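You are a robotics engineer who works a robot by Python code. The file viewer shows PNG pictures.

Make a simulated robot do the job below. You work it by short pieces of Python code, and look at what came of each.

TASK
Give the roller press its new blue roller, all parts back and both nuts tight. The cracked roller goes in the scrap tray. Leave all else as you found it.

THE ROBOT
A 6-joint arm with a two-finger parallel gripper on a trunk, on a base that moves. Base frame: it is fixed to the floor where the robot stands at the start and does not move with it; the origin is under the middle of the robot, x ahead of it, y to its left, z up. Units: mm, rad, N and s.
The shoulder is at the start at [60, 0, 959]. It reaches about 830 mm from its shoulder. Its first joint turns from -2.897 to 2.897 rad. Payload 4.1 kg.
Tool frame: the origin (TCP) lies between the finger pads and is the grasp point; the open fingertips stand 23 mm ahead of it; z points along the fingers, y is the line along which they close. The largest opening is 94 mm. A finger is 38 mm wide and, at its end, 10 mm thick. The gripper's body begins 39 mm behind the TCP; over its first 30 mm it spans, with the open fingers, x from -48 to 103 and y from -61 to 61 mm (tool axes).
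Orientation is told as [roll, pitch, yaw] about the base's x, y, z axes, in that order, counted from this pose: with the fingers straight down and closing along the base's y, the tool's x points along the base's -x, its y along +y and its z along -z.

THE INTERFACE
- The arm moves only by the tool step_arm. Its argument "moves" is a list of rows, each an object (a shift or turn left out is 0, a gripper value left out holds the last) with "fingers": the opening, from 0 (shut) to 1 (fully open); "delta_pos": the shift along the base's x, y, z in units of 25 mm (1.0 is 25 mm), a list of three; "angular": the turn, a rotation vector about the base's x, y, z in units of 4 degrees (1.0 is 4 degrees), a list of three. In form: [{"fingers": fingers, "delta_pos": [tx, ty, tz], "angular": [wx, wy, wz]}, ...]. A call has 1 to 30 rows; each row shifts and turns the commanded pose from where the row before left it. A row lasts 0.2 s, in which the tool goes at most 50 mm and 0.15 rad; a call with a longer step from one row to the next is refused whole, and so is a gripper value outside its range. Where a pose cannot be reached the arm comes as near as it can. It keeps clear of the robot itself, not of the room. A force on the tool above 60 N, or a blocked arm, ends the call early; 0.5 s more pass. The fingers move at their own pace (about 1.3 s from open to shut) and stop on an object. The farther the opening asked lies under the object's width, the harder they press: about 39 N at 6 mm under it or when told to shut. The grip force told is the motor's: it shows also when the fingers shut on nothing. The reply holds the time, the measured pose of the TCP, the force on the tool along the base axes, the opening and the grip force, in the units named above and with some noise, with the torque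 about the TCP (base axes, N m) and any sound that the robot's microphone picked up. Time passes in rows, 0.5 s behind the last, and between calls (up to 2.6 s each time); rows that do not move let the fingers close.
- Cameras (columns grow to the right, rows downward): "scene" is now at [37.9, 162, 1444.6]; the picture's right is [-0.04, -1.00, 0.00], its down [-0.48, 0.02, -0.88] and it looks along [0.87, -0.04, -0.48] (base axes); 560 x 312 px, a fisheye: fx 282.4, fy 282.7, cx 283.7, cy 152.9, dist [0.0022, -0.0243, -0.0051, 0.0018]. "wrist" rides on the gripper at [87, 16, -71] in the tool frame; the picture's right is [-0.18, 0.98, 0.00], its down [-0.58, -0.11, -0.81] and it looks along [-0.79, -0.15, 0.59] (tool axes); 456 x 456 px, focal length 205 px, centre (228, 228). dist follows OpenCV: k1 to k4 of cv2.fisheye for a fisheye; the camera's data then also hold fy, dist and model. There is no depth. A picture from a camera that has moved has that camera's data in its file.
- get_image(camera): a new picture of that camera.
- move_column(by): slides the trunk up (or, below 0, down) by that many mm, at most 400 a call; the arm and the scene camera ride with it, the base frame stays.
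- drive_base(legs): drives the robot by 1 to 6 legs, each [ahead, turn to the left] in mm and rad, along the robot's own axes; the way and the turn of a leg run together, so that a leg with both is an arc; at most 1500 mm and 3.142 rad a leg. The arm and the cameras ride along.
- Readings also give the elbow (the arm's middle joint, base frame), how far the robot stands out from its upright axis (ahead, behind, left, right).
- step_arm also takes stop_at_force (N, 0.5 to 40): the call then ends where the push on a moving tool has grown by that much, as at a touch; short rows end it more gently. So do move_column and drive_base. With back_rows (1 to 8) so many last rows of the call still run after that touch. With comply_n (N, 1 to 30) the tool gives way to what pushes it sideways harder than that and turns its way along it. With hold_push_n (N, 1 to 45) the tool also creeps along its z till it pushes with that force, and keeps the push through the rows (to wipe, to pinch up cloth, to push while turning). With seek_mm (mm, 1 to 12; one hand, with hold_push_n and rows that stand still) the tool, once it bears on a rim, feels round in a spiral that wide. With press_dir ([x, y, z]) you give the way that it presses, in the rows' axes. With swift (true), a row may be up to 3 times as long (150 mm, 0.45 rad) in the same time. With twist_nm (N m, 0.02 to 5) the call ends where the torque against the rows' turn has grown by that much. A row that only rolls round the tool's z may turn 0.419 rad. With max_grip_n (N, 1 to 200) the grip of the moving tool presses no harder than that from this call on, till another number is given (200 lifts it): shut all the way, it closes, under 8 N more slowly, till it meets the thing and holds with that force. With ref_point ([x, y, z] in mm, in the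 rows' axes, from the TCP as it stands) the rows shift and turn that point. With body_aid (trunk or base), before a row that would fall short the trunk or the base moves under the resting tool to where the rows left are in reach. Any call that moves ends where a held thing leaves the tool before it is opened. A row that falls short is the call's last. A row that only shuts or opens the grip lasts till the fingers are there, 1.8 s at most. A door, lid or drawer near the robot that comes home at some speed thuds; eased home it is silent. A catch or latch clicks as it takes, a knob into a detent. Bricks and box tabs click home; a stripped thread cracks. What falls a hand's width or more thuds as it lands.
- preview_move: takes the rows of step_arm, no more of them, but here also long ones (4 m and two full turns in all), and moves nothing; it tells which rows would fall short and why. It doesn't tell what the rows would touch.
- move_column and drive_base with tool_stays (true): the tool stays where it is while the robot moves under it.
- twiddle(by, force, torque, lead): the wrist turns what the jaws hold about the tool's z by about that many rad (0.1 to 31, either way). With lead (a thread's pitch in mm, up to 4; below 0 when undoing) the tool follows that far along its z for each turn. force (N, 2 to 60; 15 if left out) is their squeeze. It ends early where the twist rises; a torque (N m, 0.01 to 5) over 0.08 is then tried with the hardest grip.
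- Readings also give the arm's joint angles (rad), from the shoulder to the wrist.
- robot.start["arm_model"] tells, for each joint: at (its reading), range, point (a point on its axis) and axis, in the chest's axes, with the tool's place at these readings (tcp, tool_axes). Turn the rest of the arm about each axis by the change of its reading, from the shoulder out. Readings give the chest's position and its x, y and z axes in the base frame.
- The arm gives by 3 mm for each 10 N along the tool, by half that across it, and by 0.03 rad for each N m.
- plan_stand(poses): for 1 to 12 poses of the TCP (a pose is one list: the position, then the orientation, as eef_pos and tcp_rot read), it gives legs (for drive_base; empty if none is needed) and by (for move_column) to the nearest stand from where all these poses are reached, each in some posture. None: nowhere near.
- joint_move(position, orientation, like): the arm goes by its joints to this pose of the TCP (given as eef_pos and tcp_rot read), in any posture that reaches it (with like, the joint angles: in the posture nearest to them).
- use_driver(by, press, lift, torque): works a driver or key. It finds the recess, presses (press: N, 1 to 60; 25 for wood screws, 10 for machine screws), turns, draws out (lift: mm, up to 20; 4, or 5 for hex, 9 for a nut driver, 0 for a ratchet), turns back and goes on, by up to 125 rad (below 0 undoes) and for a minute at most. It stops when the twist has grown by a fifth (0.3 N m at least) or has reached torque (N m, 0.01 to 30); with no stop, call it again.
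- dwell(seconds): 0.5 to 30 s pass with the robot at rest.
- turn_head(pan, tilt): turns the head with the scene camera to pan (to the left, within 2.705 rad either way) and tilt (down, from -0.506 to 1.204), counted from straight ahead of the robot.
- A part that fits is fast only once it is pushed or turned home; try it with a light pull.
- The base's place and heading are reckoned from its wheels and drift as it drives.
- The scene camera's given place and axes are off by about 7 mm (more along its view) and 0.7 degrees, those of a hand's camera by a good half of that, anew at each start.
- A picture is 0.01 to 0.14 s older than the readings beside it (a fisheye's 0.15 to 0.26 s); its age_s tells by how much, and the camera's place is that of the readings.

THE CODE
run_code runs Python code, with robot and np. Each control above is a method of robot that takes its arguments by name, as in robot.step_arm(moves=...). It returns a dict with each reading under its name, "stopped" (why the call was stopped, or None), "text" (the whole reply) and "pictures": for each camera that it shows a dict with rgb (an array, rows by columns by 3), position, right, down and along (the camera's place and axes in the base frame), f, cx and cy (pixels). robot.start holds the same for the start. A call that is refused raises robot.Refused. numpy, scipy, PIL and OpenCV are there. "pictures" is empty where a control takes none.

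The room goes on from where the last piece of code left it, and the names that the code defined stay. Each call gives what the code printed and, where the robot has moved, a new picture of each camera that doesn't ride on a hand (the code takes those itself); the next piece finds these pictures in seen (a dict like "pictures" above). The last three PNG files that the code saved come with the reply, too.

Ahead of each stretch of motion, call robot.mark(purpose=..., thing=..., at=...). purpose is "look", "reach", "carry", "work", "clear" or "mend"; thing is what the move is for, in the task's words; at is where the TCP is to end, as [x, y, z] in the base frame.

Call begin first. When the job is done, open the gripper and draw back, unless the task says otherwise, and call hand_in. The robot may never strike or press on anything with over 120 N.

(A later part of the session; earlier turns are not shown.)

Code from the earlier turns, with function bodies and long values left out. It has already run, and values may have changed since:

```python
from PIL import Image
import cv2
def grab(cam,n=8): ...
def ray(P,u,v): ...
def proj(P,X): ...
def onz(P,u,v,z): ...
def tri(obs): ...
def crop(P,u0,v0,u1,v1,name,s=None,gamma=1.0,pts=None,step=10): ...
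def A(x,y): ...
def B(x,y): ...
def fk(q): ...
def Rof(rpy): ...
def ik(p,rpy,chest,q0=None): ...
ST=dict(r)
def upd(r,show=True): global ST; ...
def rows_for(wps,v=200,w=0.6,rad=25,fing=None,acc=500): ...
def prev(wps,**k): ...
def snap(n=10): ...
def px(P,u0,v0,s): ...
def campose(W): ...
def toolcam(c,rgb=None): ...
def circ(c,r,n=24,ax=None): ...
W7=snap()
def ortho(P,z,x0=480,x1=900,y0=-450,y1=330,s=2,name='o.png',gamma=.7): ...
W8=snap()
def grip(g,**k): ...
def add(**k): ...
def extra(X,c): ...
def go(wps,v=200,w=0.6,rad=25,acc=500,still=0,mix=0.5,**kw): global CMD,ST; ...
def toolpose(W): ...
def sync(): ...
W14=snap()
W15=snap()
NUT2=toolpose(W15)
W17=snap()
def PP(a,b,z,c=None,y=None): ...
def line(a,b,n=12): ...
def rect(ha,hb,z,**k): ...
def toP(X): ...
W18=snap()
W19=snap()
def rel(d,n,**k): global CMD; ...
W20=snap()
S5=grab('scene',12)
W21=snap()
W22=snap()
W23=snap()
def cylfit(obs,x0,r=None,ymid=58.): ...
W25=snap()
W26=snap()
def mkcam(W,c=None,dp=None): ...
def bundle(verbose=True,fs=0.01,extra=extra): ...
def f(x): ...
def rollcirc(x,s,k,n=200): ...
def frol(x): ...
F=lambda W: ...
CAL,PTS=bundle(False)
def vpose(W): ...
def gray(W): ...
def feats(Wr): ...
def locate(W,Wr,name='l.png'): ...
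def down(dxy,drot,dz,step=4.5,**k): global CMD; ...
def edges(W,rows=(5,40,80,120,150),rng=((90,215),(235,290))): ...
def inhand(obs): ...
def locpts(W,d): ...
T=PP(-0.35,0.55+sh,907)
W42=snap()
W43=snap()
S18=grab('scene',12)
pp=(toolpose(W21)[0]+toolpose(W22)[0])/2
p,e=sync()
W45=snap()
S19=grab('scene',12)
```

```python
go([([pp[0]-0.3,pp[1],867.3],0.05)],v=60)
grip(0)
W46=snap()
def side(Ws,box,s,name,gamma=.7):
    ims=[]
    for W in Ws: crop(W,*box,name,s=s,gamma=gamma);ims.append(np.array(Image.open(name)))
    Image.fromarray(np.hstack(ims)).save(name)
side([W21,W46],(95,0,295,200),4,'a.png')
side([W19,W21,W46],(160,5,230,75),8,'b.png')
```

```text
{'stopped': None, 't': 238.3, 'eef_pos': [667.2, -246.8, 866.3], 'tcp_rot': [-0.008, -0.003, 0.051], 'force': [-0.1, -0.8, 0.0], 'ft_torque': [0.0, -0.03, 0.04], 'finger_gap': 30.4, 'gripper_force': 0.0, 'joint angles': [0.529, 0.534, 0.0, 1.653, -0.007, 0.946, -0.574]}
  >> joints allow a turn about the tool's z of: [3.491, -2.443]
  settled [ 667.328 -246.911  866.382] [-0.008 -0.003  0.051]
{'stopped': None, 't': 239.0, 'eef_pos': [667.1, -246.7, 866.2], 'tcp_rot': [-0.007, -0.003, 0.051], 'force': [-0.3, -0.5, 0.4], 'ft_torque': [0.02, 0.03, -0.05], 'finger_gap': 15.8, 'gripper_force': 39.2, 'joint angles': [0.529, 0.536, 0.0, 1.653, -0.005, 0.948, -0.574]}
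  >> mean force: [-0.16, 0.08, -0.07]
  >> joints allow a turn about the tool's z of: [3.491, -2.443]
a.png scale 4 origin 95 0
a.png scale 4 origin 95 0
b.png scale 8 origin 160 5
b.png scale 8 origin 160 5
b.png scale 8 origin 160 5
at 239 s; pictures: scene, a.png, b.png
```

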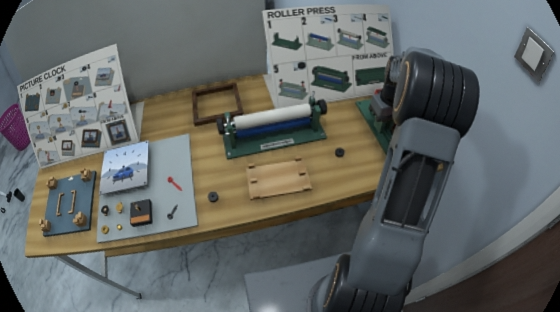

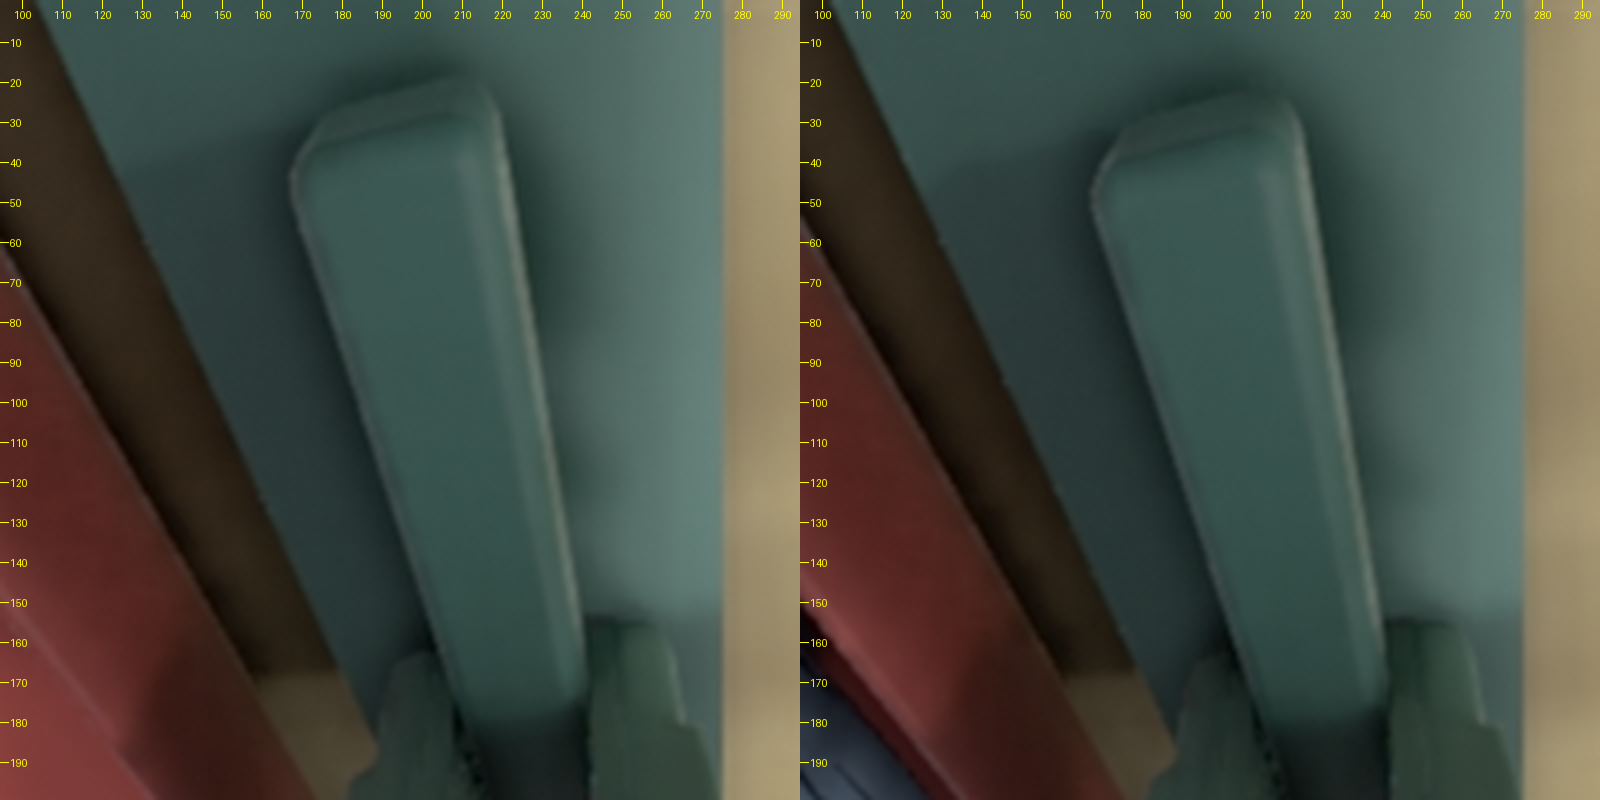

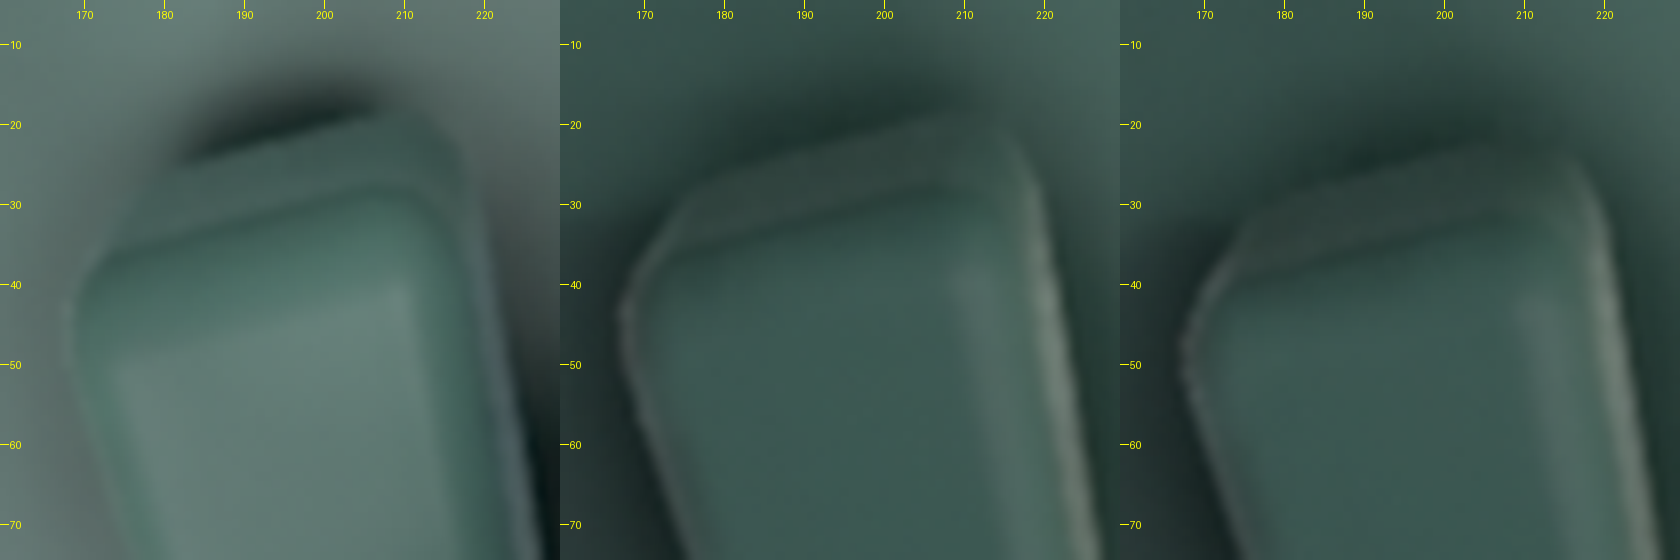

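```python
ga,gb=gray(W21),gray(W46)
a=np.array([[172,40],[216,28],[195,28]],np.float32)
b,st,er=cv2.calcOpticalFlowPyrLK(ga,gb,a[:,None],(a+np.float32([0,3.5]))[:,None],winSize=(27,27),maxLevel=0,flags=cv2.OPTFLOW_USE_INITIAL_FLOW)
print(b[:,0]-a)
TC=toolcam(CAL)
for i in range(3): print(onz(TC,*a[i],16),onz(TC,*b[i,0],15.5)-onz(TC,*a[i],16))
for W in (W21,W46):
    e=edges(W,rows=(5,40,80,120,150),rng=((268,284),));e2=[edges(W,rows=(v,),rng=((int(104+.455*v)-5,int(104+.455*v)+5),))[0] for v in (5,40,80,120,150)]
    print([onz(TC,u,v,26.3)[1].round(2) for _,u,v in e],[onz(TC,u,v,26.3)[1].round(2) for _,u,v in e2])
T=PP(0.15,1.7,947.5)
robot.mark(purpose='carry',thing='top plate',at=T.tolist())
go([([667.3,-246.5,1005],0.051),([T[0],T[1],1016],1.629),([T[0],T[1],981],1.629)],v=200,w=0.7,rad=25)
W47=snap();locate(W47,W20);S20=grab('scene',12)
side([S5,S20],(210,85,290,145),10,'b.png')
```

```text
Traceback (most recent call last):
  File "code60", line 4, in <module>
    b,st,er=cv2.calcOpticalFlowPyrLK(ga,gb,a[:,None],(a+np.float32([0,3.5]))[:,None],winSize=(27,27),maxLevel=0,flags=cv2.OPTFLOW_USE_INITIAL_FLOW)
            ~~~~~~~~~~~~~~~~~~~~~~~~^^^^^^^^^^^^^^^^^^^^^^^^^^^^^^^^^^^^^^^^^^^^^^^^^^^^^^^^^^^^^^^^^^^^^^^^^^^^^^^^^^^^^^^^^^^^^^^^^^^^^^^^^^^^^^^
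cv2.error: OpenCV(4.12.0) :-1: error: (-5:Bad argument) in function 'calcOpticalFlowPyrLK'
> Overload resolution failed:
>  - Layout of the output array nextPts is incompatible with cv::Mat
>  - Expected Ptr<cv::UMat> for argument 'nextPts'
at 239 s; pictures: none, as the robot has not moved
```

```python
b,st,er=cv2.calcOpticalFlowPyrLK(ga,gb,a.reshape(-1,1,2).copy(),(a+np.float32([0,3.5])).reshape(-1,1,2).copy(),winSize=(27,27),maxLevel=0,flags=cv2.OPTFLOW_USE_INITIAL_FLOW)
print(b[:,0]-a)
TC=toolcam(CAL)
for i in range(3): print(onz(TC,*a[i],16),onz(TC,*b[i,0],15.5)-onz(TC,*a[i],16))
for W in (W21,W46):
    e=edges(W,rows=(5,40,80,120,150),rng=((268,284),));e2=[edges(W,rows=(v,),rng=((int(104+.455*v)-5,int(104+.455*v)+5),))[0] for v in (5,40,80,120,150)]
    print(np.array([onz(TC,u,v,26.3)[1] for _,u,v in e]),np.array([onz(TC,u,v,26.3)[1] for _,u,v in e2]))
```

```text
[[ 0.379  3.186]
 [ 0.458  3.145]
 [-0.874  3.543]]
[70.191 -6.875 16.   ] [-0.678 -0.072 -0.5  ]
[70.282  7.784 16.   ] [-0.646  0.012 -0.5  ]
[71.507  1.331 16.   ] [-0.652 -0.449 -0.5  ]
[27.386 27.364 27.383 27.334 27.266] [-27.132 -27.276 -27.183 -27.255 -27.357]
[27.489 27.454 27.384 27.397 27.355] [-27.645 -27.706 -27.58  -27.612 -27.55 ]
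at 239 s; pictures: none, as the robot has not moved
```

```python
T=PP(0.15,1.8,947)
robot.mark(purpose='carry',thing='top plate',at=T.tolist())
go([([667.3,-246.5,1005],0.051),([T[0],T[1],1018],1.629),([T[0],T[1],982],1.629)],v=200,w=0.7,rad=22)
W47=snap();locate(W47,W20);S20=grab('scene',12)
side([S5,S20],(210,85,290,145),10,'b.png')
```

```text
{'stopped': None, 't': 243.0, 'eef_pos': [722.6, 59.9, 984.9], 'tcp_rot': [-0.001, 0.003, 1.623], 'force': [-0.1, 0.3, -5.2], 'ft_torque': [0.01, 0.0, -0.01], 'finger_gap': 15.7, 'gripper_force': 39.2, 'joint angles': [-0.127, 0.382, 0.0, 1.518, -0.003, 1.241, -1.492]}
  >> joints allow a turn about the tool's z of: [4.363, -1.396]
  settled [722.954  60.418 984.141] [-0.001  0.003  1.623]
located 90 of 105 rms 0.22 dp [ 1.305 -0.23  -0.575] pose [724.347  60.317 983.376] [   0.5    2.  1623.4] press [  0.776   2.176 983.376]
l.png scale 3 origin 0 0
b.png scale 10 origin 210 85
b.png scale 10 origin 210 85
at 243 s; pictures: scene, l.png, b.png
```

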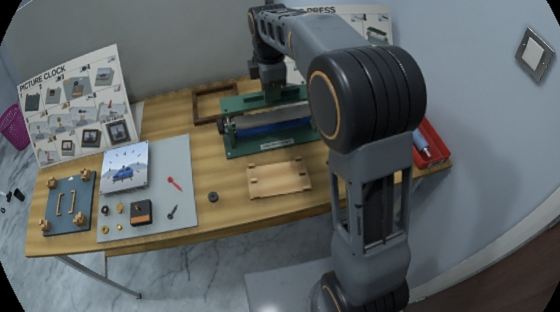

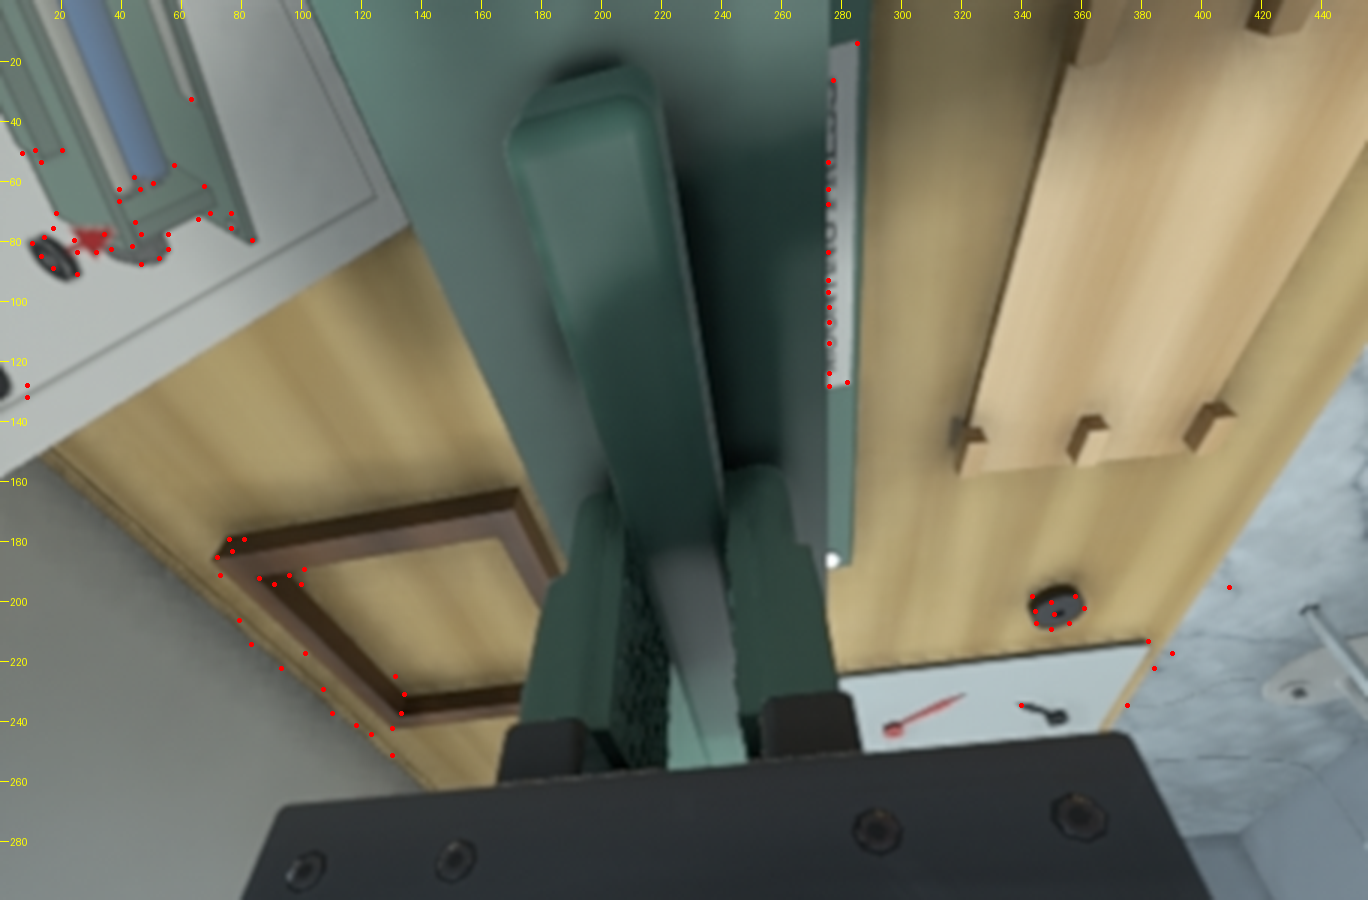

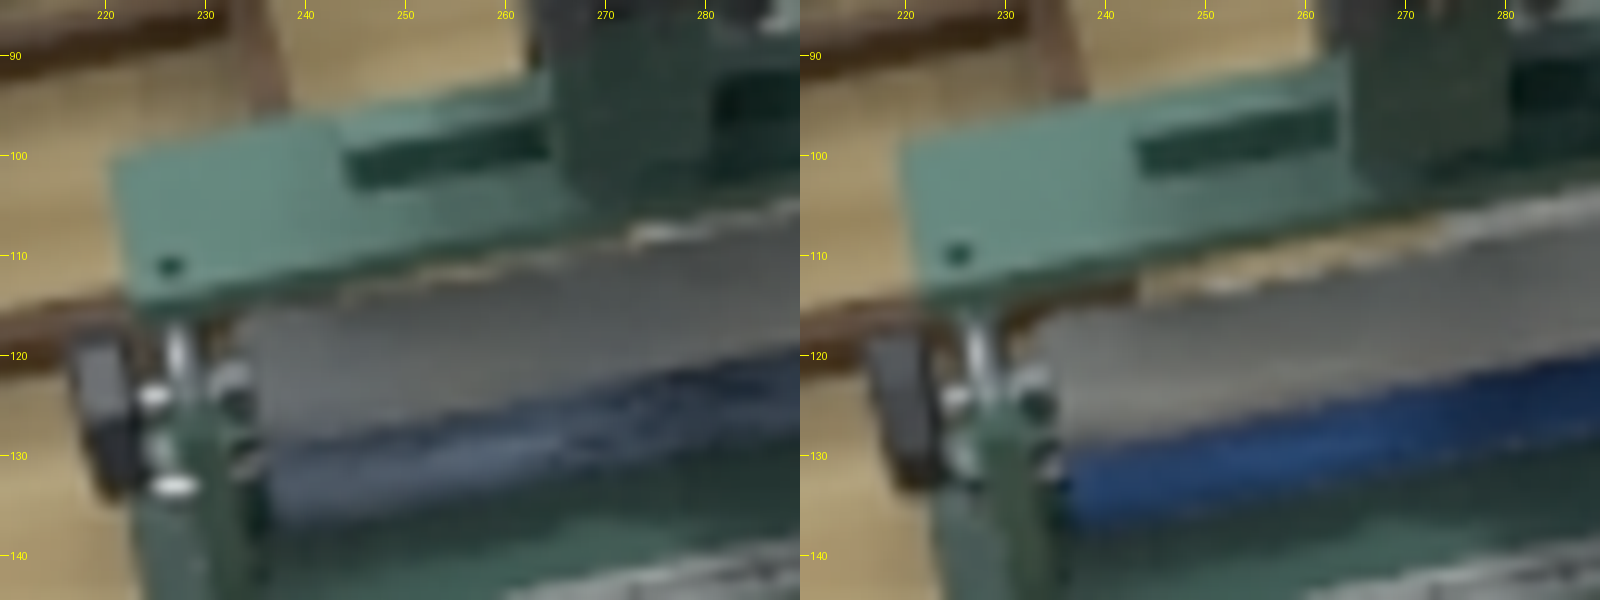

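```python
W47=snap();locate(W47,W20);locate(W47,W17);locate(W47,W23);S20=grab('scene',12)
side([S5,S20],(210,85,290,145),10,'b.png')
```

```text
located 91 of 105 rms 0.22 dp [ 1.286 -0.216 -0.553] pose [724.328  60.331 983.399] [   0.5    2.1 1623.3] press [  0.757   2.19  983.399]
l.png scale 3 origin 0 0
located 50 of 100 rms 0.18 dp [ 0.713 -0.38  -0.423] pose [723.755  60.167 983.528] [  -0.6    1.3 1623.7] press [  0.176   2.06  983.528]
l.png scale 3 origin 0 0
located 43 of 84 rms 0.11 dp [ 0.848 -0.371 -0.29 ] pose [723.89   60.176 983.661] [  -0.     1.3 1624.3] press [  0.311   2.061 983.661]
l.png scale 3 origin 0 0
b.png scale 10 origin 210 85
b.png scale 10 origin 210 85
at 243 s; pictures: l.png, b.png
```

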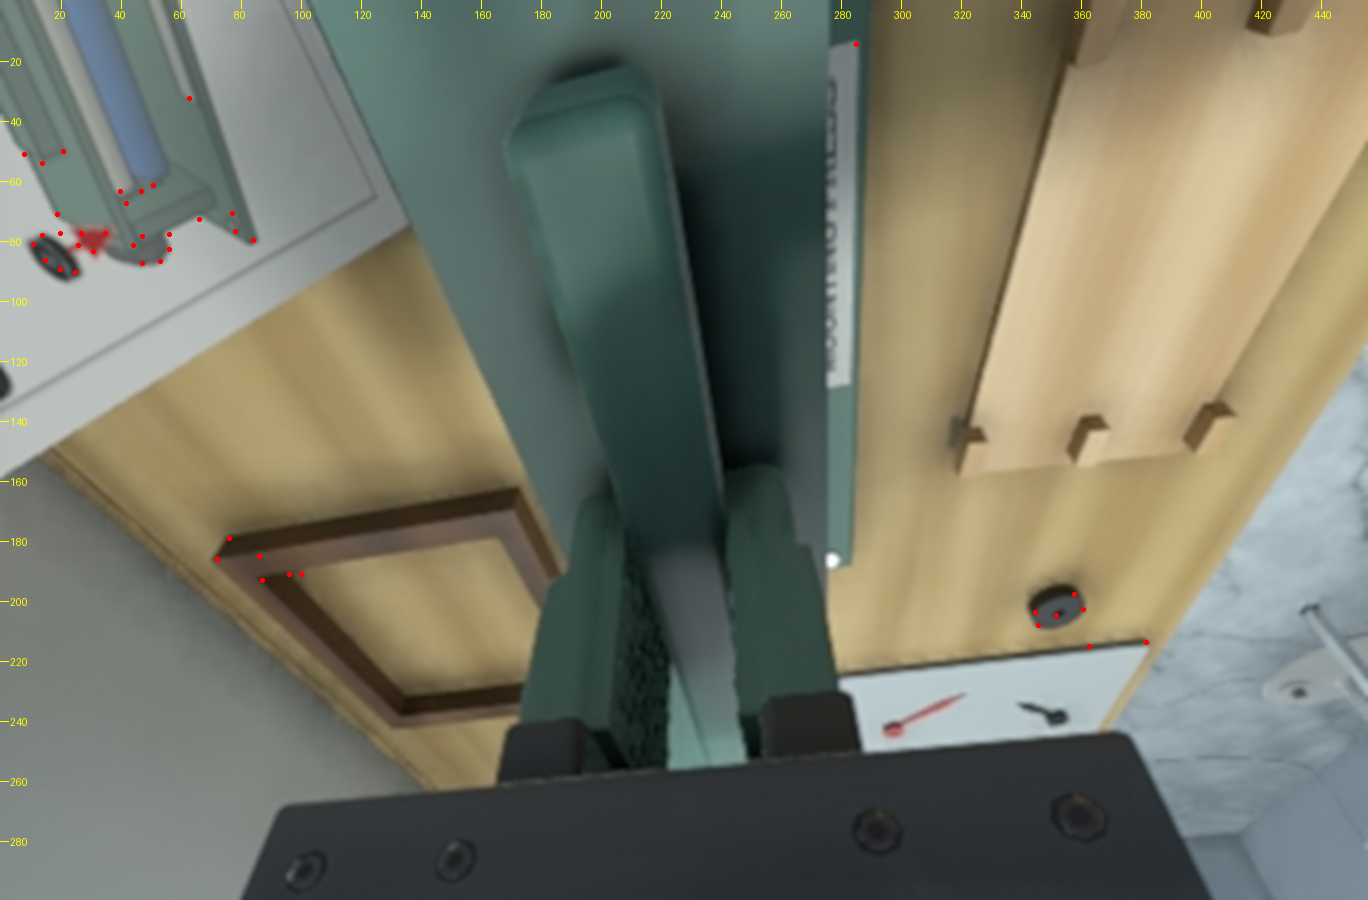

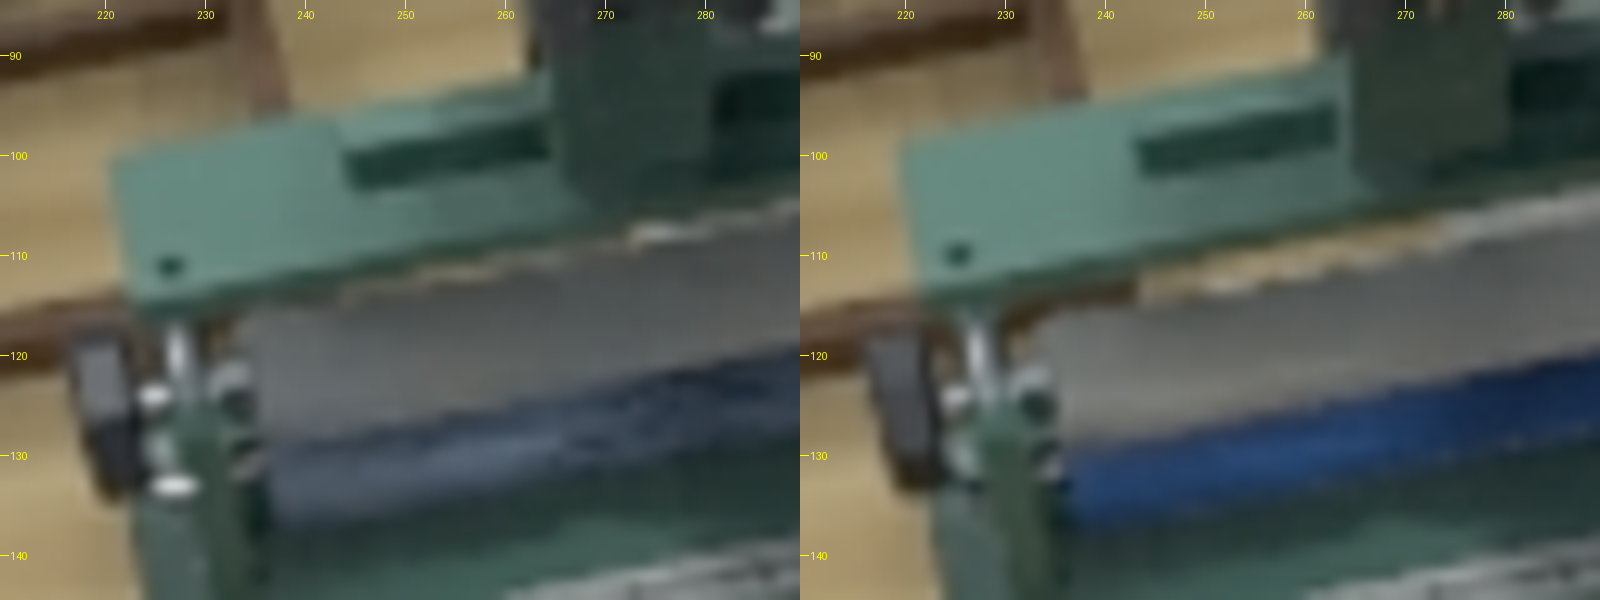

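```python
down([0,0],[0,0,0.0012],-38.5,step=2.6,stop_at_force=5)
W48=snap();locate(W48,W19 if ST['eef_pos'][2]<962 else W20);S21=grab('scene',12)
crop(S21,205,70,345,170,'b.png',s=9,gamma=.7)
```

```text
{'stopped': "stopped in row 12: the force on the tool changed by as much as was asked; the commanded pose now lies on the row's line, as far along as the tool got", 't': 246.0, 'eef_pos': [723.8, 59.7, 954.5], 'tcp_rot': [0.001, 0.002, 1.627], 'force': [-1.1, -0.2, -4.3], 'ft_torque': [-0.05, 0.03, 0.05], 'finger_gap': 15.7, 'gripper_force': 38.5, 'joint angles': [-0.127, 0.407, 0.0, 1.567, -0.002, 1.168, -1.499]}
  >> joints allow a turn about the tool's z of: [4.363, -1.396]
  >> stopped in row 12: the force on the tool changed by as much as was asked; the commanded pose now lies on the row's line, as far along as the tool got
located 54 of 120 rms 0.22 dp [-0.464  0.345 -0.024] pose [723.729  60.777 955.282] [  -1.1    3.1 1628.7] press [  0.185   2.67  955.282]
l.png scale 3 origin 0 0
b.png scale 9 origin 205 70
at 246 s; pictures: scene, l.png, b.png
```

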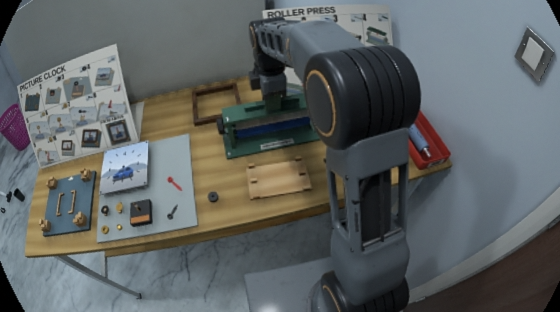

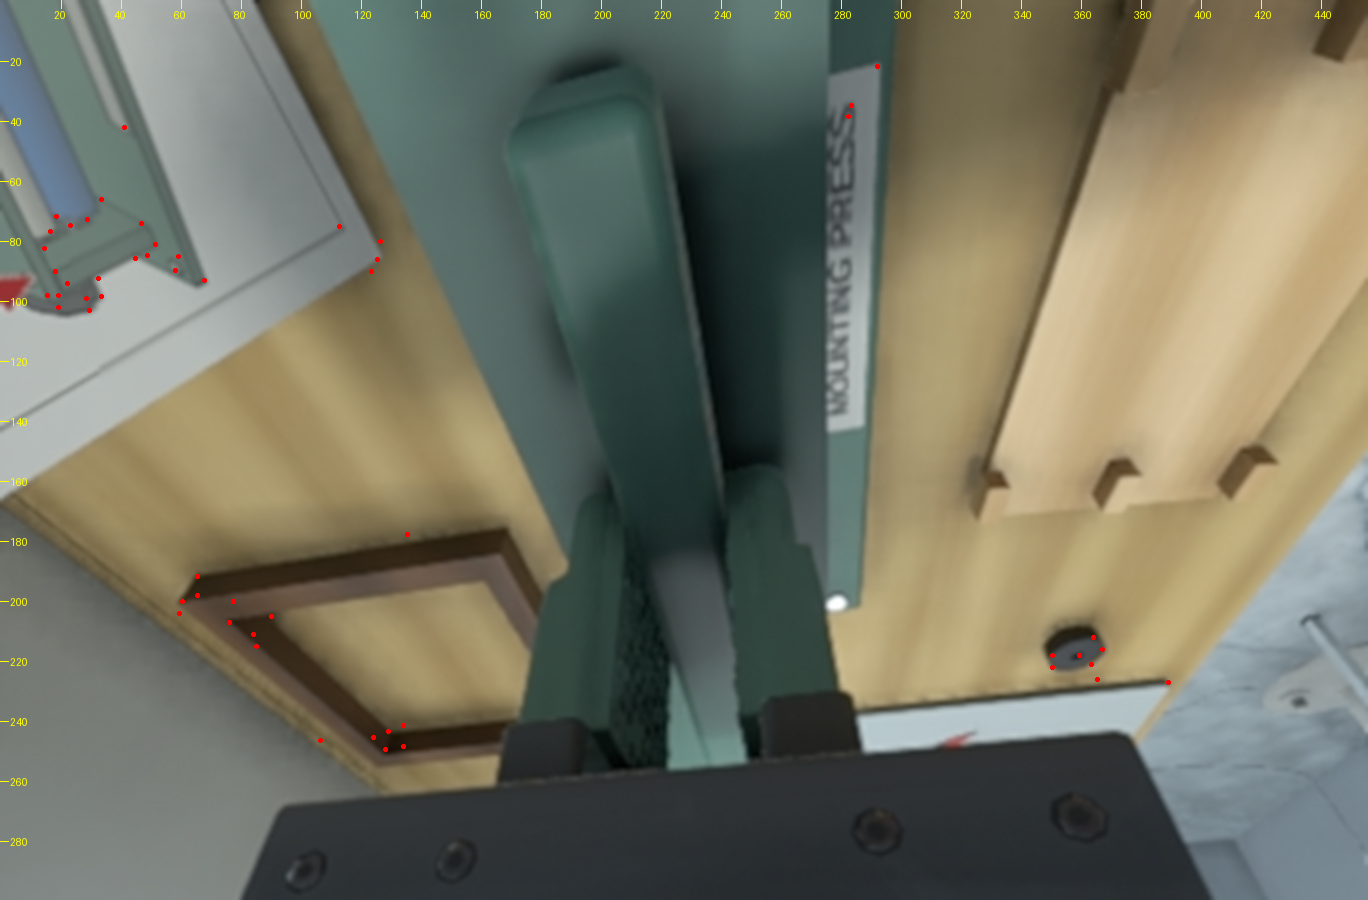

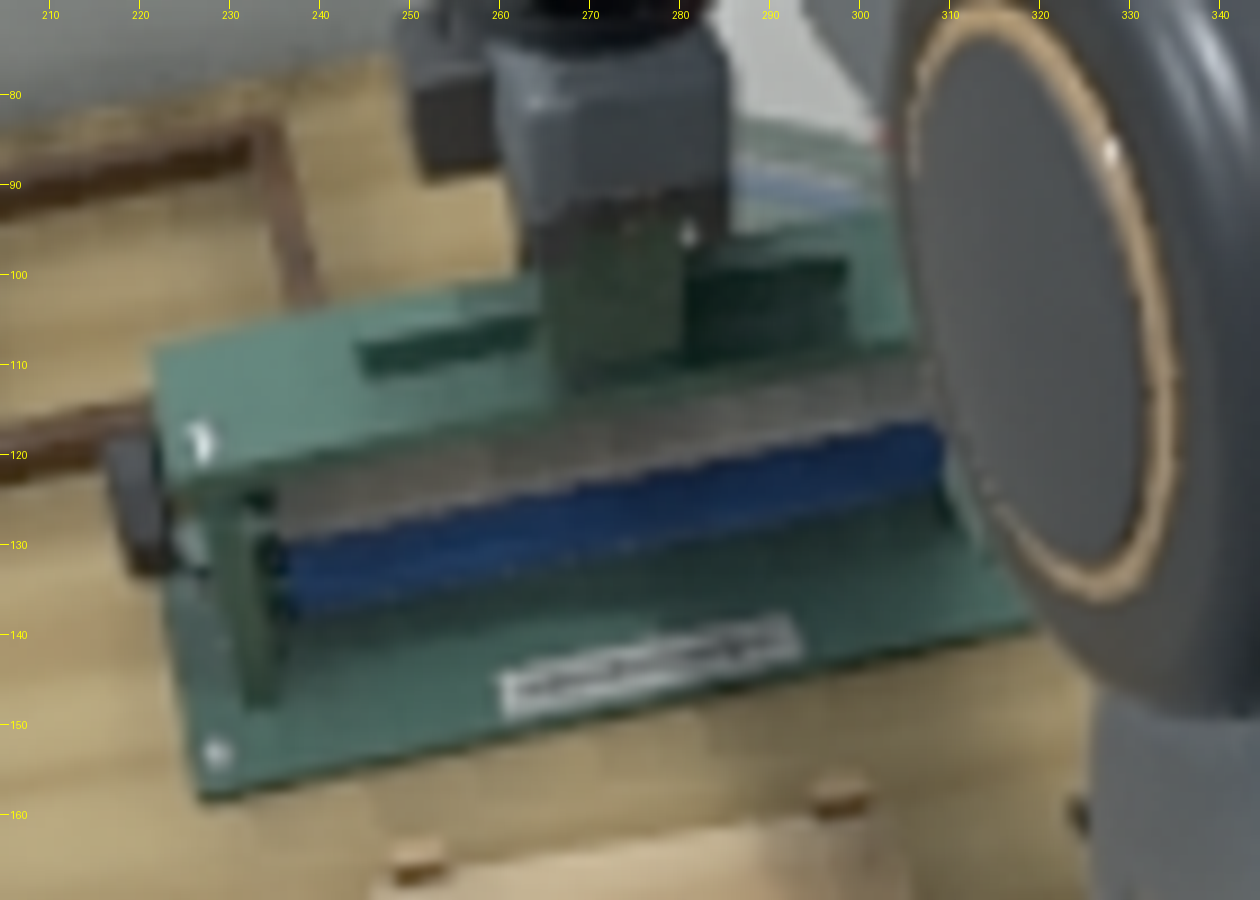

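```python
down([0,-0.3],[0,0,0],-10.5,step=2.2,stop_at_force=8)
W49=snap();locate(W49,W19);S21=grab('scene',12)
crop(S21,205,70,345,170,'b.png',s=9,gamma=.7)
```

```text
{'stopped': "stopped in row 5: the force on the tool changed by as much as was asked; the commanded pose now lies on the row's line, as far along as the tool got", 't': 247.8, 'eef_pos': [723.4, 58.9, 946.2], 'tcp_rot': [0.002, -0.002, 1.628], 'force': [-3.9, -0.6, -3.4], 'ft_torque': [0.12, 0.03, 0.15], 'finger_gap': 15.7, 'gripper_force': 39.6, 'joint angles': [-0.124, 0.417, 0.0, 1.578, 0.002, 1.148, -1.504]}
  >> joints allow a turn about the tool's z of: [4.363, -1.396]
  >> stopped in row 5: the force on the tool changed by as much as was asked; the commanded pose now lies on the row's line, as far along as the tool got
located 99 of 120 rms 0.18 dp [-0.222  0.278  0.937] pose [723.937  59.728 947.274] [  -0.3   -1.1 1629. ] press [  0.332   1.611 947.274]
l.png scale 3 origin 0 0
b.png scale 9 origin 205 70
at 248 s; pictures: scene, l.png, b.png
```

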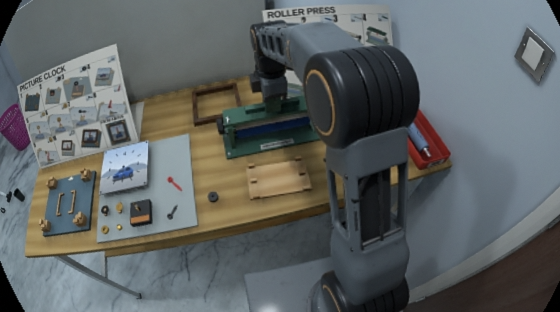

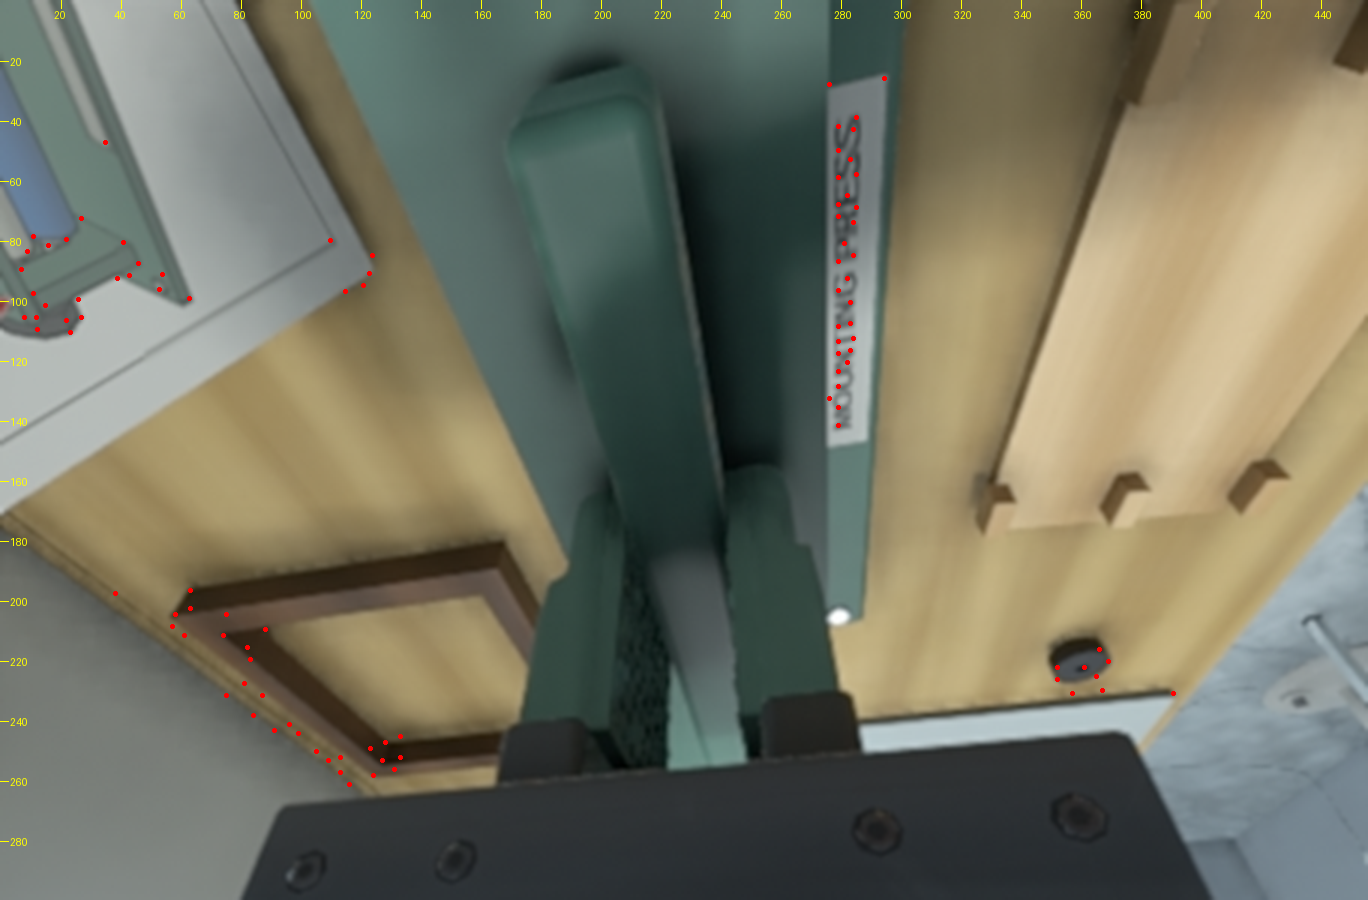

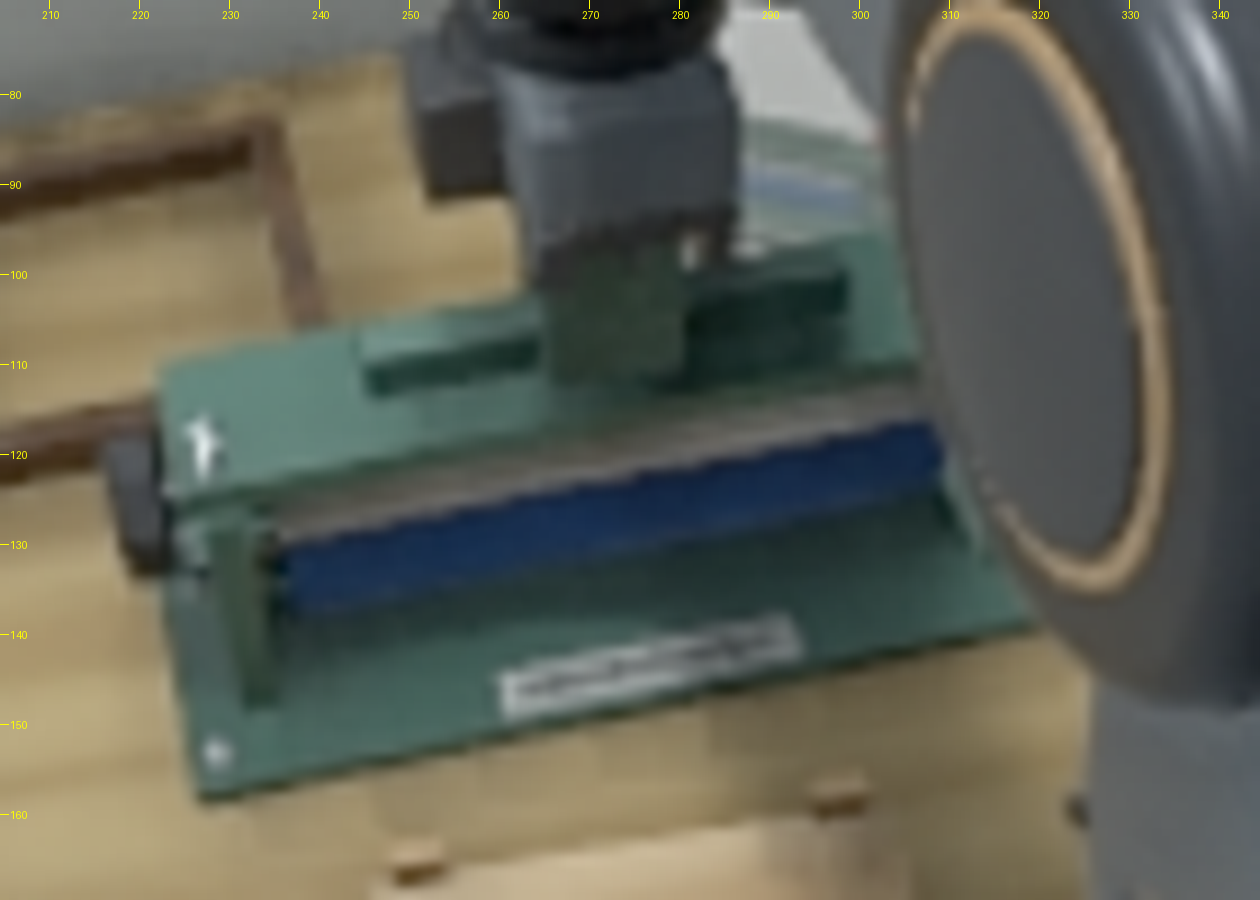

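```python
robot.mark(purpose='clear',thing='top plate',at=[723.6,59.5,990])
grip(34)
W50=snap();side([W18,W50],(95,0,295,200),4,'b.png')
n2=PTS['nut2'];print(n2,NUT2,vpose(W15))
robot.mark(purpose='reach',thing='left nut',at=[552.1,237.5,846])
p,e=sync()
go([([p[0],p[1],1000],e),([552.1,237.5,995],1.63,38),([552.1,237.5,875],1.63)],v=220,rad=28)
W51=snap()
crop(mkcam(W51),160,110,310,250,'a.png',s=7,gamma=.7,step=5,pts=circ(n2,12.3))
```

```text
{'stopped': None, 't': 249.0, 'eef_pos': [723.5, 59.0, 946.2], 'tcp_rot': [0.0, -0.002, 1.628], 'force': [-1.2, 1.0, -1.0], 'ft_torque': [0.02, 0.06, 0.0], 'finger_gap': 33.4, 'gripper_force': 0.1, 'joint angles': [-0.124, 0.415, 0.0, 1.58, 0.002, 1.147, -1.504]}
  >> mean force: [-0.3, -0.22, -0.56]
  >> joints allow a turn about the tool's z of: [4.363, -1.396]
b.png scale 4 origin 95 0
b.png scale 4 origin 95 0
[552.405 237.345 834.229] (array([552.138, 237.659, 845.764]), array([-0.001, -0.003,  1.631])) (array([552.465, 237.705, 845.594]), array([-0.002, -0.003,  1.632]))
{'stopped': None, 't': 251.9, 'eef_pos': [550.8, 238.9, 873.8], 'tcp_rot': [-0.003, 0.001, 1.627], 'force': [0.8, 0.7, 0.3], 'ft_torque': [0.04, 0.0, -0.03], 'finger_gap': 37.4, 'gripper_force': 0.1, 'joint angles': [-0.665, 0.255, 0.0, 2.058, -0.002, 0.829, -0.962]}
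  >> joints allow a turn about the tool's z of: [3.84, -1.92]
  settled [551.321 238.606 874.135] [-0.002  0.     1.628]
a.png scale 7 origin 160 110
at 252 s; pictures: scene, b.png, a.png
```

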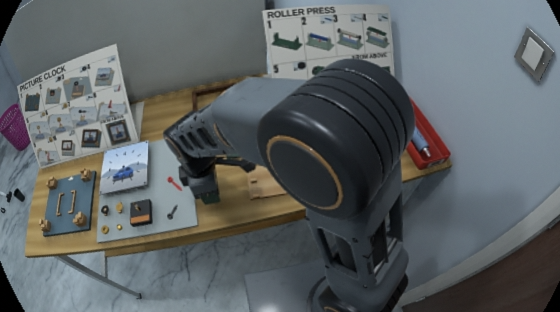

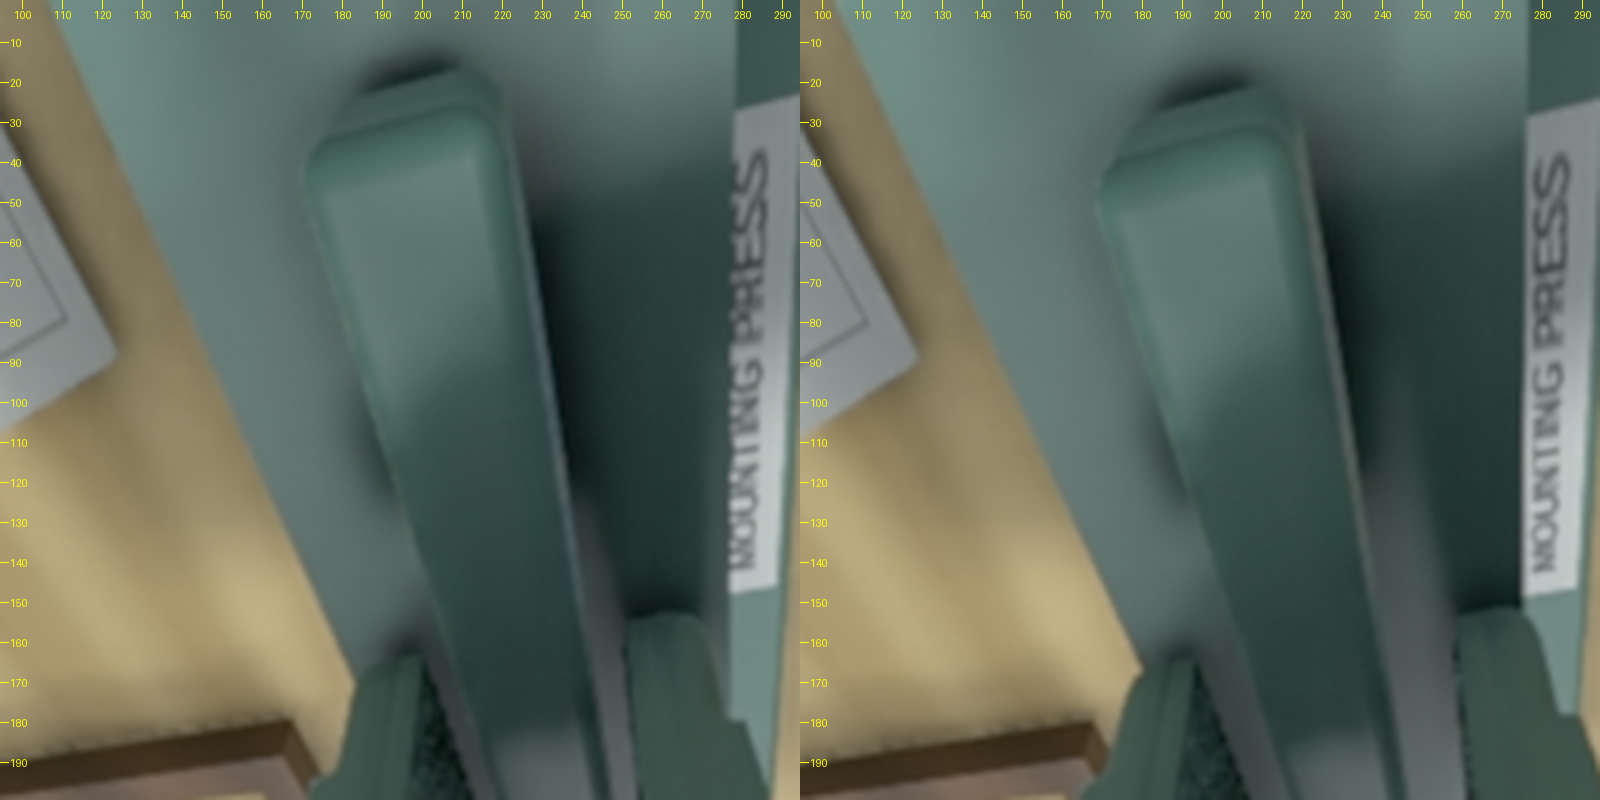

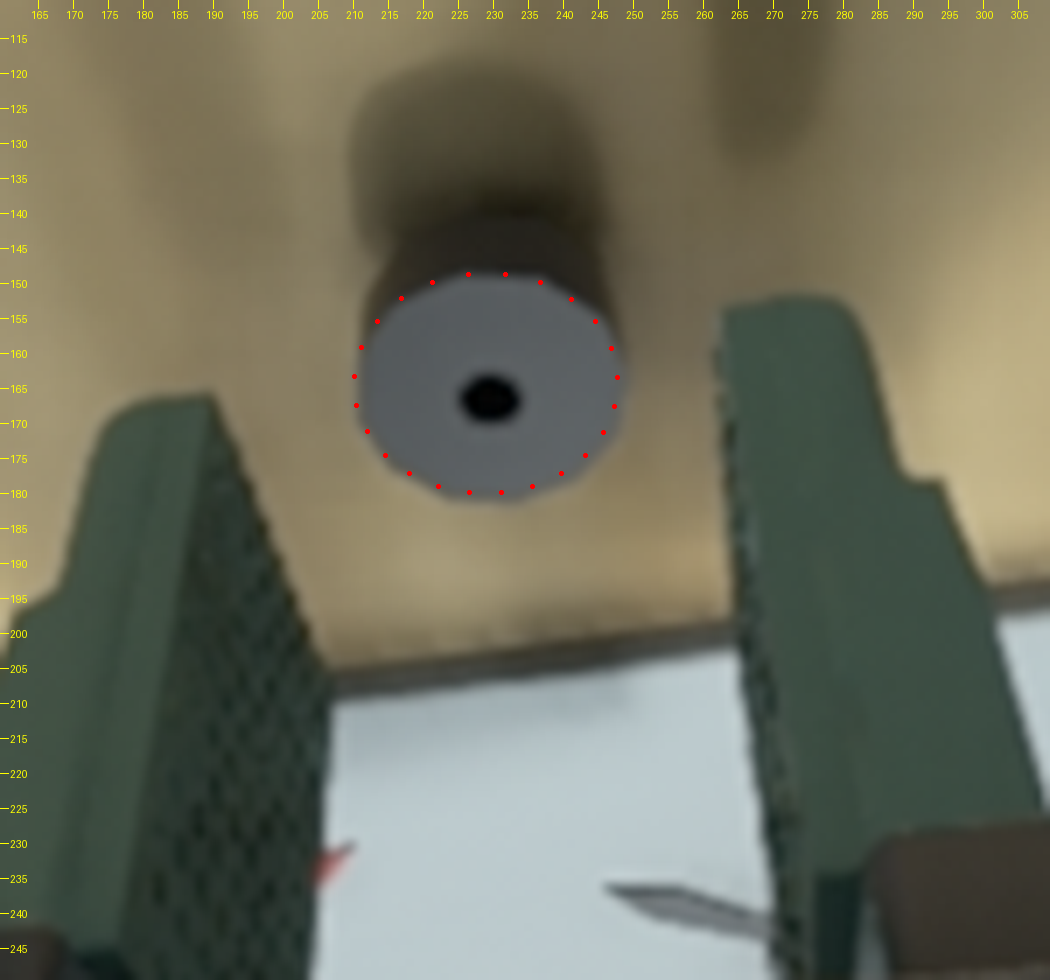

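```python
go([([552.2,237.6,846.5],1.63)],v=50)
W52=snap()
grip(0)
W53=snap()
side([W15,W52,W53],(195,150,265,225),8,'a.png')
def hole(W,u0=231,v0=197,R=9):
    g=W['rgb'].mean(2)[v0-R:v0+R+1,u0-R:u0+R+1];bg=np.percentile(g,60);m=np.clip((bg-g)/(bg-g.min())-.35,0,.3)
    V,U=np.mgrid[v0-R:v0+R+1,u0-R:u0+R+1];return (U*m).sum()/m.sum(),(V*m).sum()/m.sum()
for W in (W7,W8,W14,W15,W52,W53): print(hole(W),onz(TC,*hole(W),11.5))
```

```text
{'stopped': None, 't': 253.2, 'eef_pos': [553.9, 238.9, 847.3], 'tcp_rot': [-0.003, 0.001, 1.627], 'force': [-0.3, -0.3, -0.8], 'ft_torque': [-0.01, -0.01, -0.01], 'finger_gap': 37.4, 'gripper_force': 0.1, 'joint angles': [-0.661, 0.318, 0.0, 2.07, -0.002, 0.754, -0.965]}
  >> joints allow a turn about the tool's z of: [3.84, -1.92]
  settled [554.251 239.045 846.725] [-0.002  0.     1.628]
{'stopped': None, 't': 253.9, 'eef_pos': [553.9, 239.1, 847.2], 'tcp_rot': [-0.003, 0.001, 1.627], 'force': [-0.5, -0.5, -0.2], 'ft_torque': [0.0, 0.0, 0.03], 'finger_gap': 24.8, 'gripper_force': 38.8, 'joint angles': [-0.661, 0.318, 0.0, 2.07, -0.002, 0.752, -0.963]}
  >> mean force: [-0.01, 0.11, -0.2]
  >> joints allow a turn about the tool's z of: [3.84, -1.92]
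a.png scale 8 origin 195 150
a.png scale 8 origin 195 150
a.png scale 8 origin 195 150
(np.float64(231.1174525607666), np.float64(198.01795392523957)) [-0.107  0.182 11.5  ]
(np.float64(231.4314854811615), np.float64(197.42285759996346)) [ 0.337  0.444 11.5  ]
(np.float64(231.16907087402953), np.float64(197.95937891309788)) [-0.065  0.22  11.5  ]
(np.float64(231.09588361167562), np.float64(197.68478972039657)) [ 0.163  0.217 11.5  ]
(np.float64(234.08991663486847), np.float64(195.40941560331396)) [ 1.652  2.209 11.5  ]
(np.float64(230.86678169800794), np.float64(195.7289732030698)) [ 1.739  0.361 11.5  ]
at 254 s; pictures: scene, a.png
```

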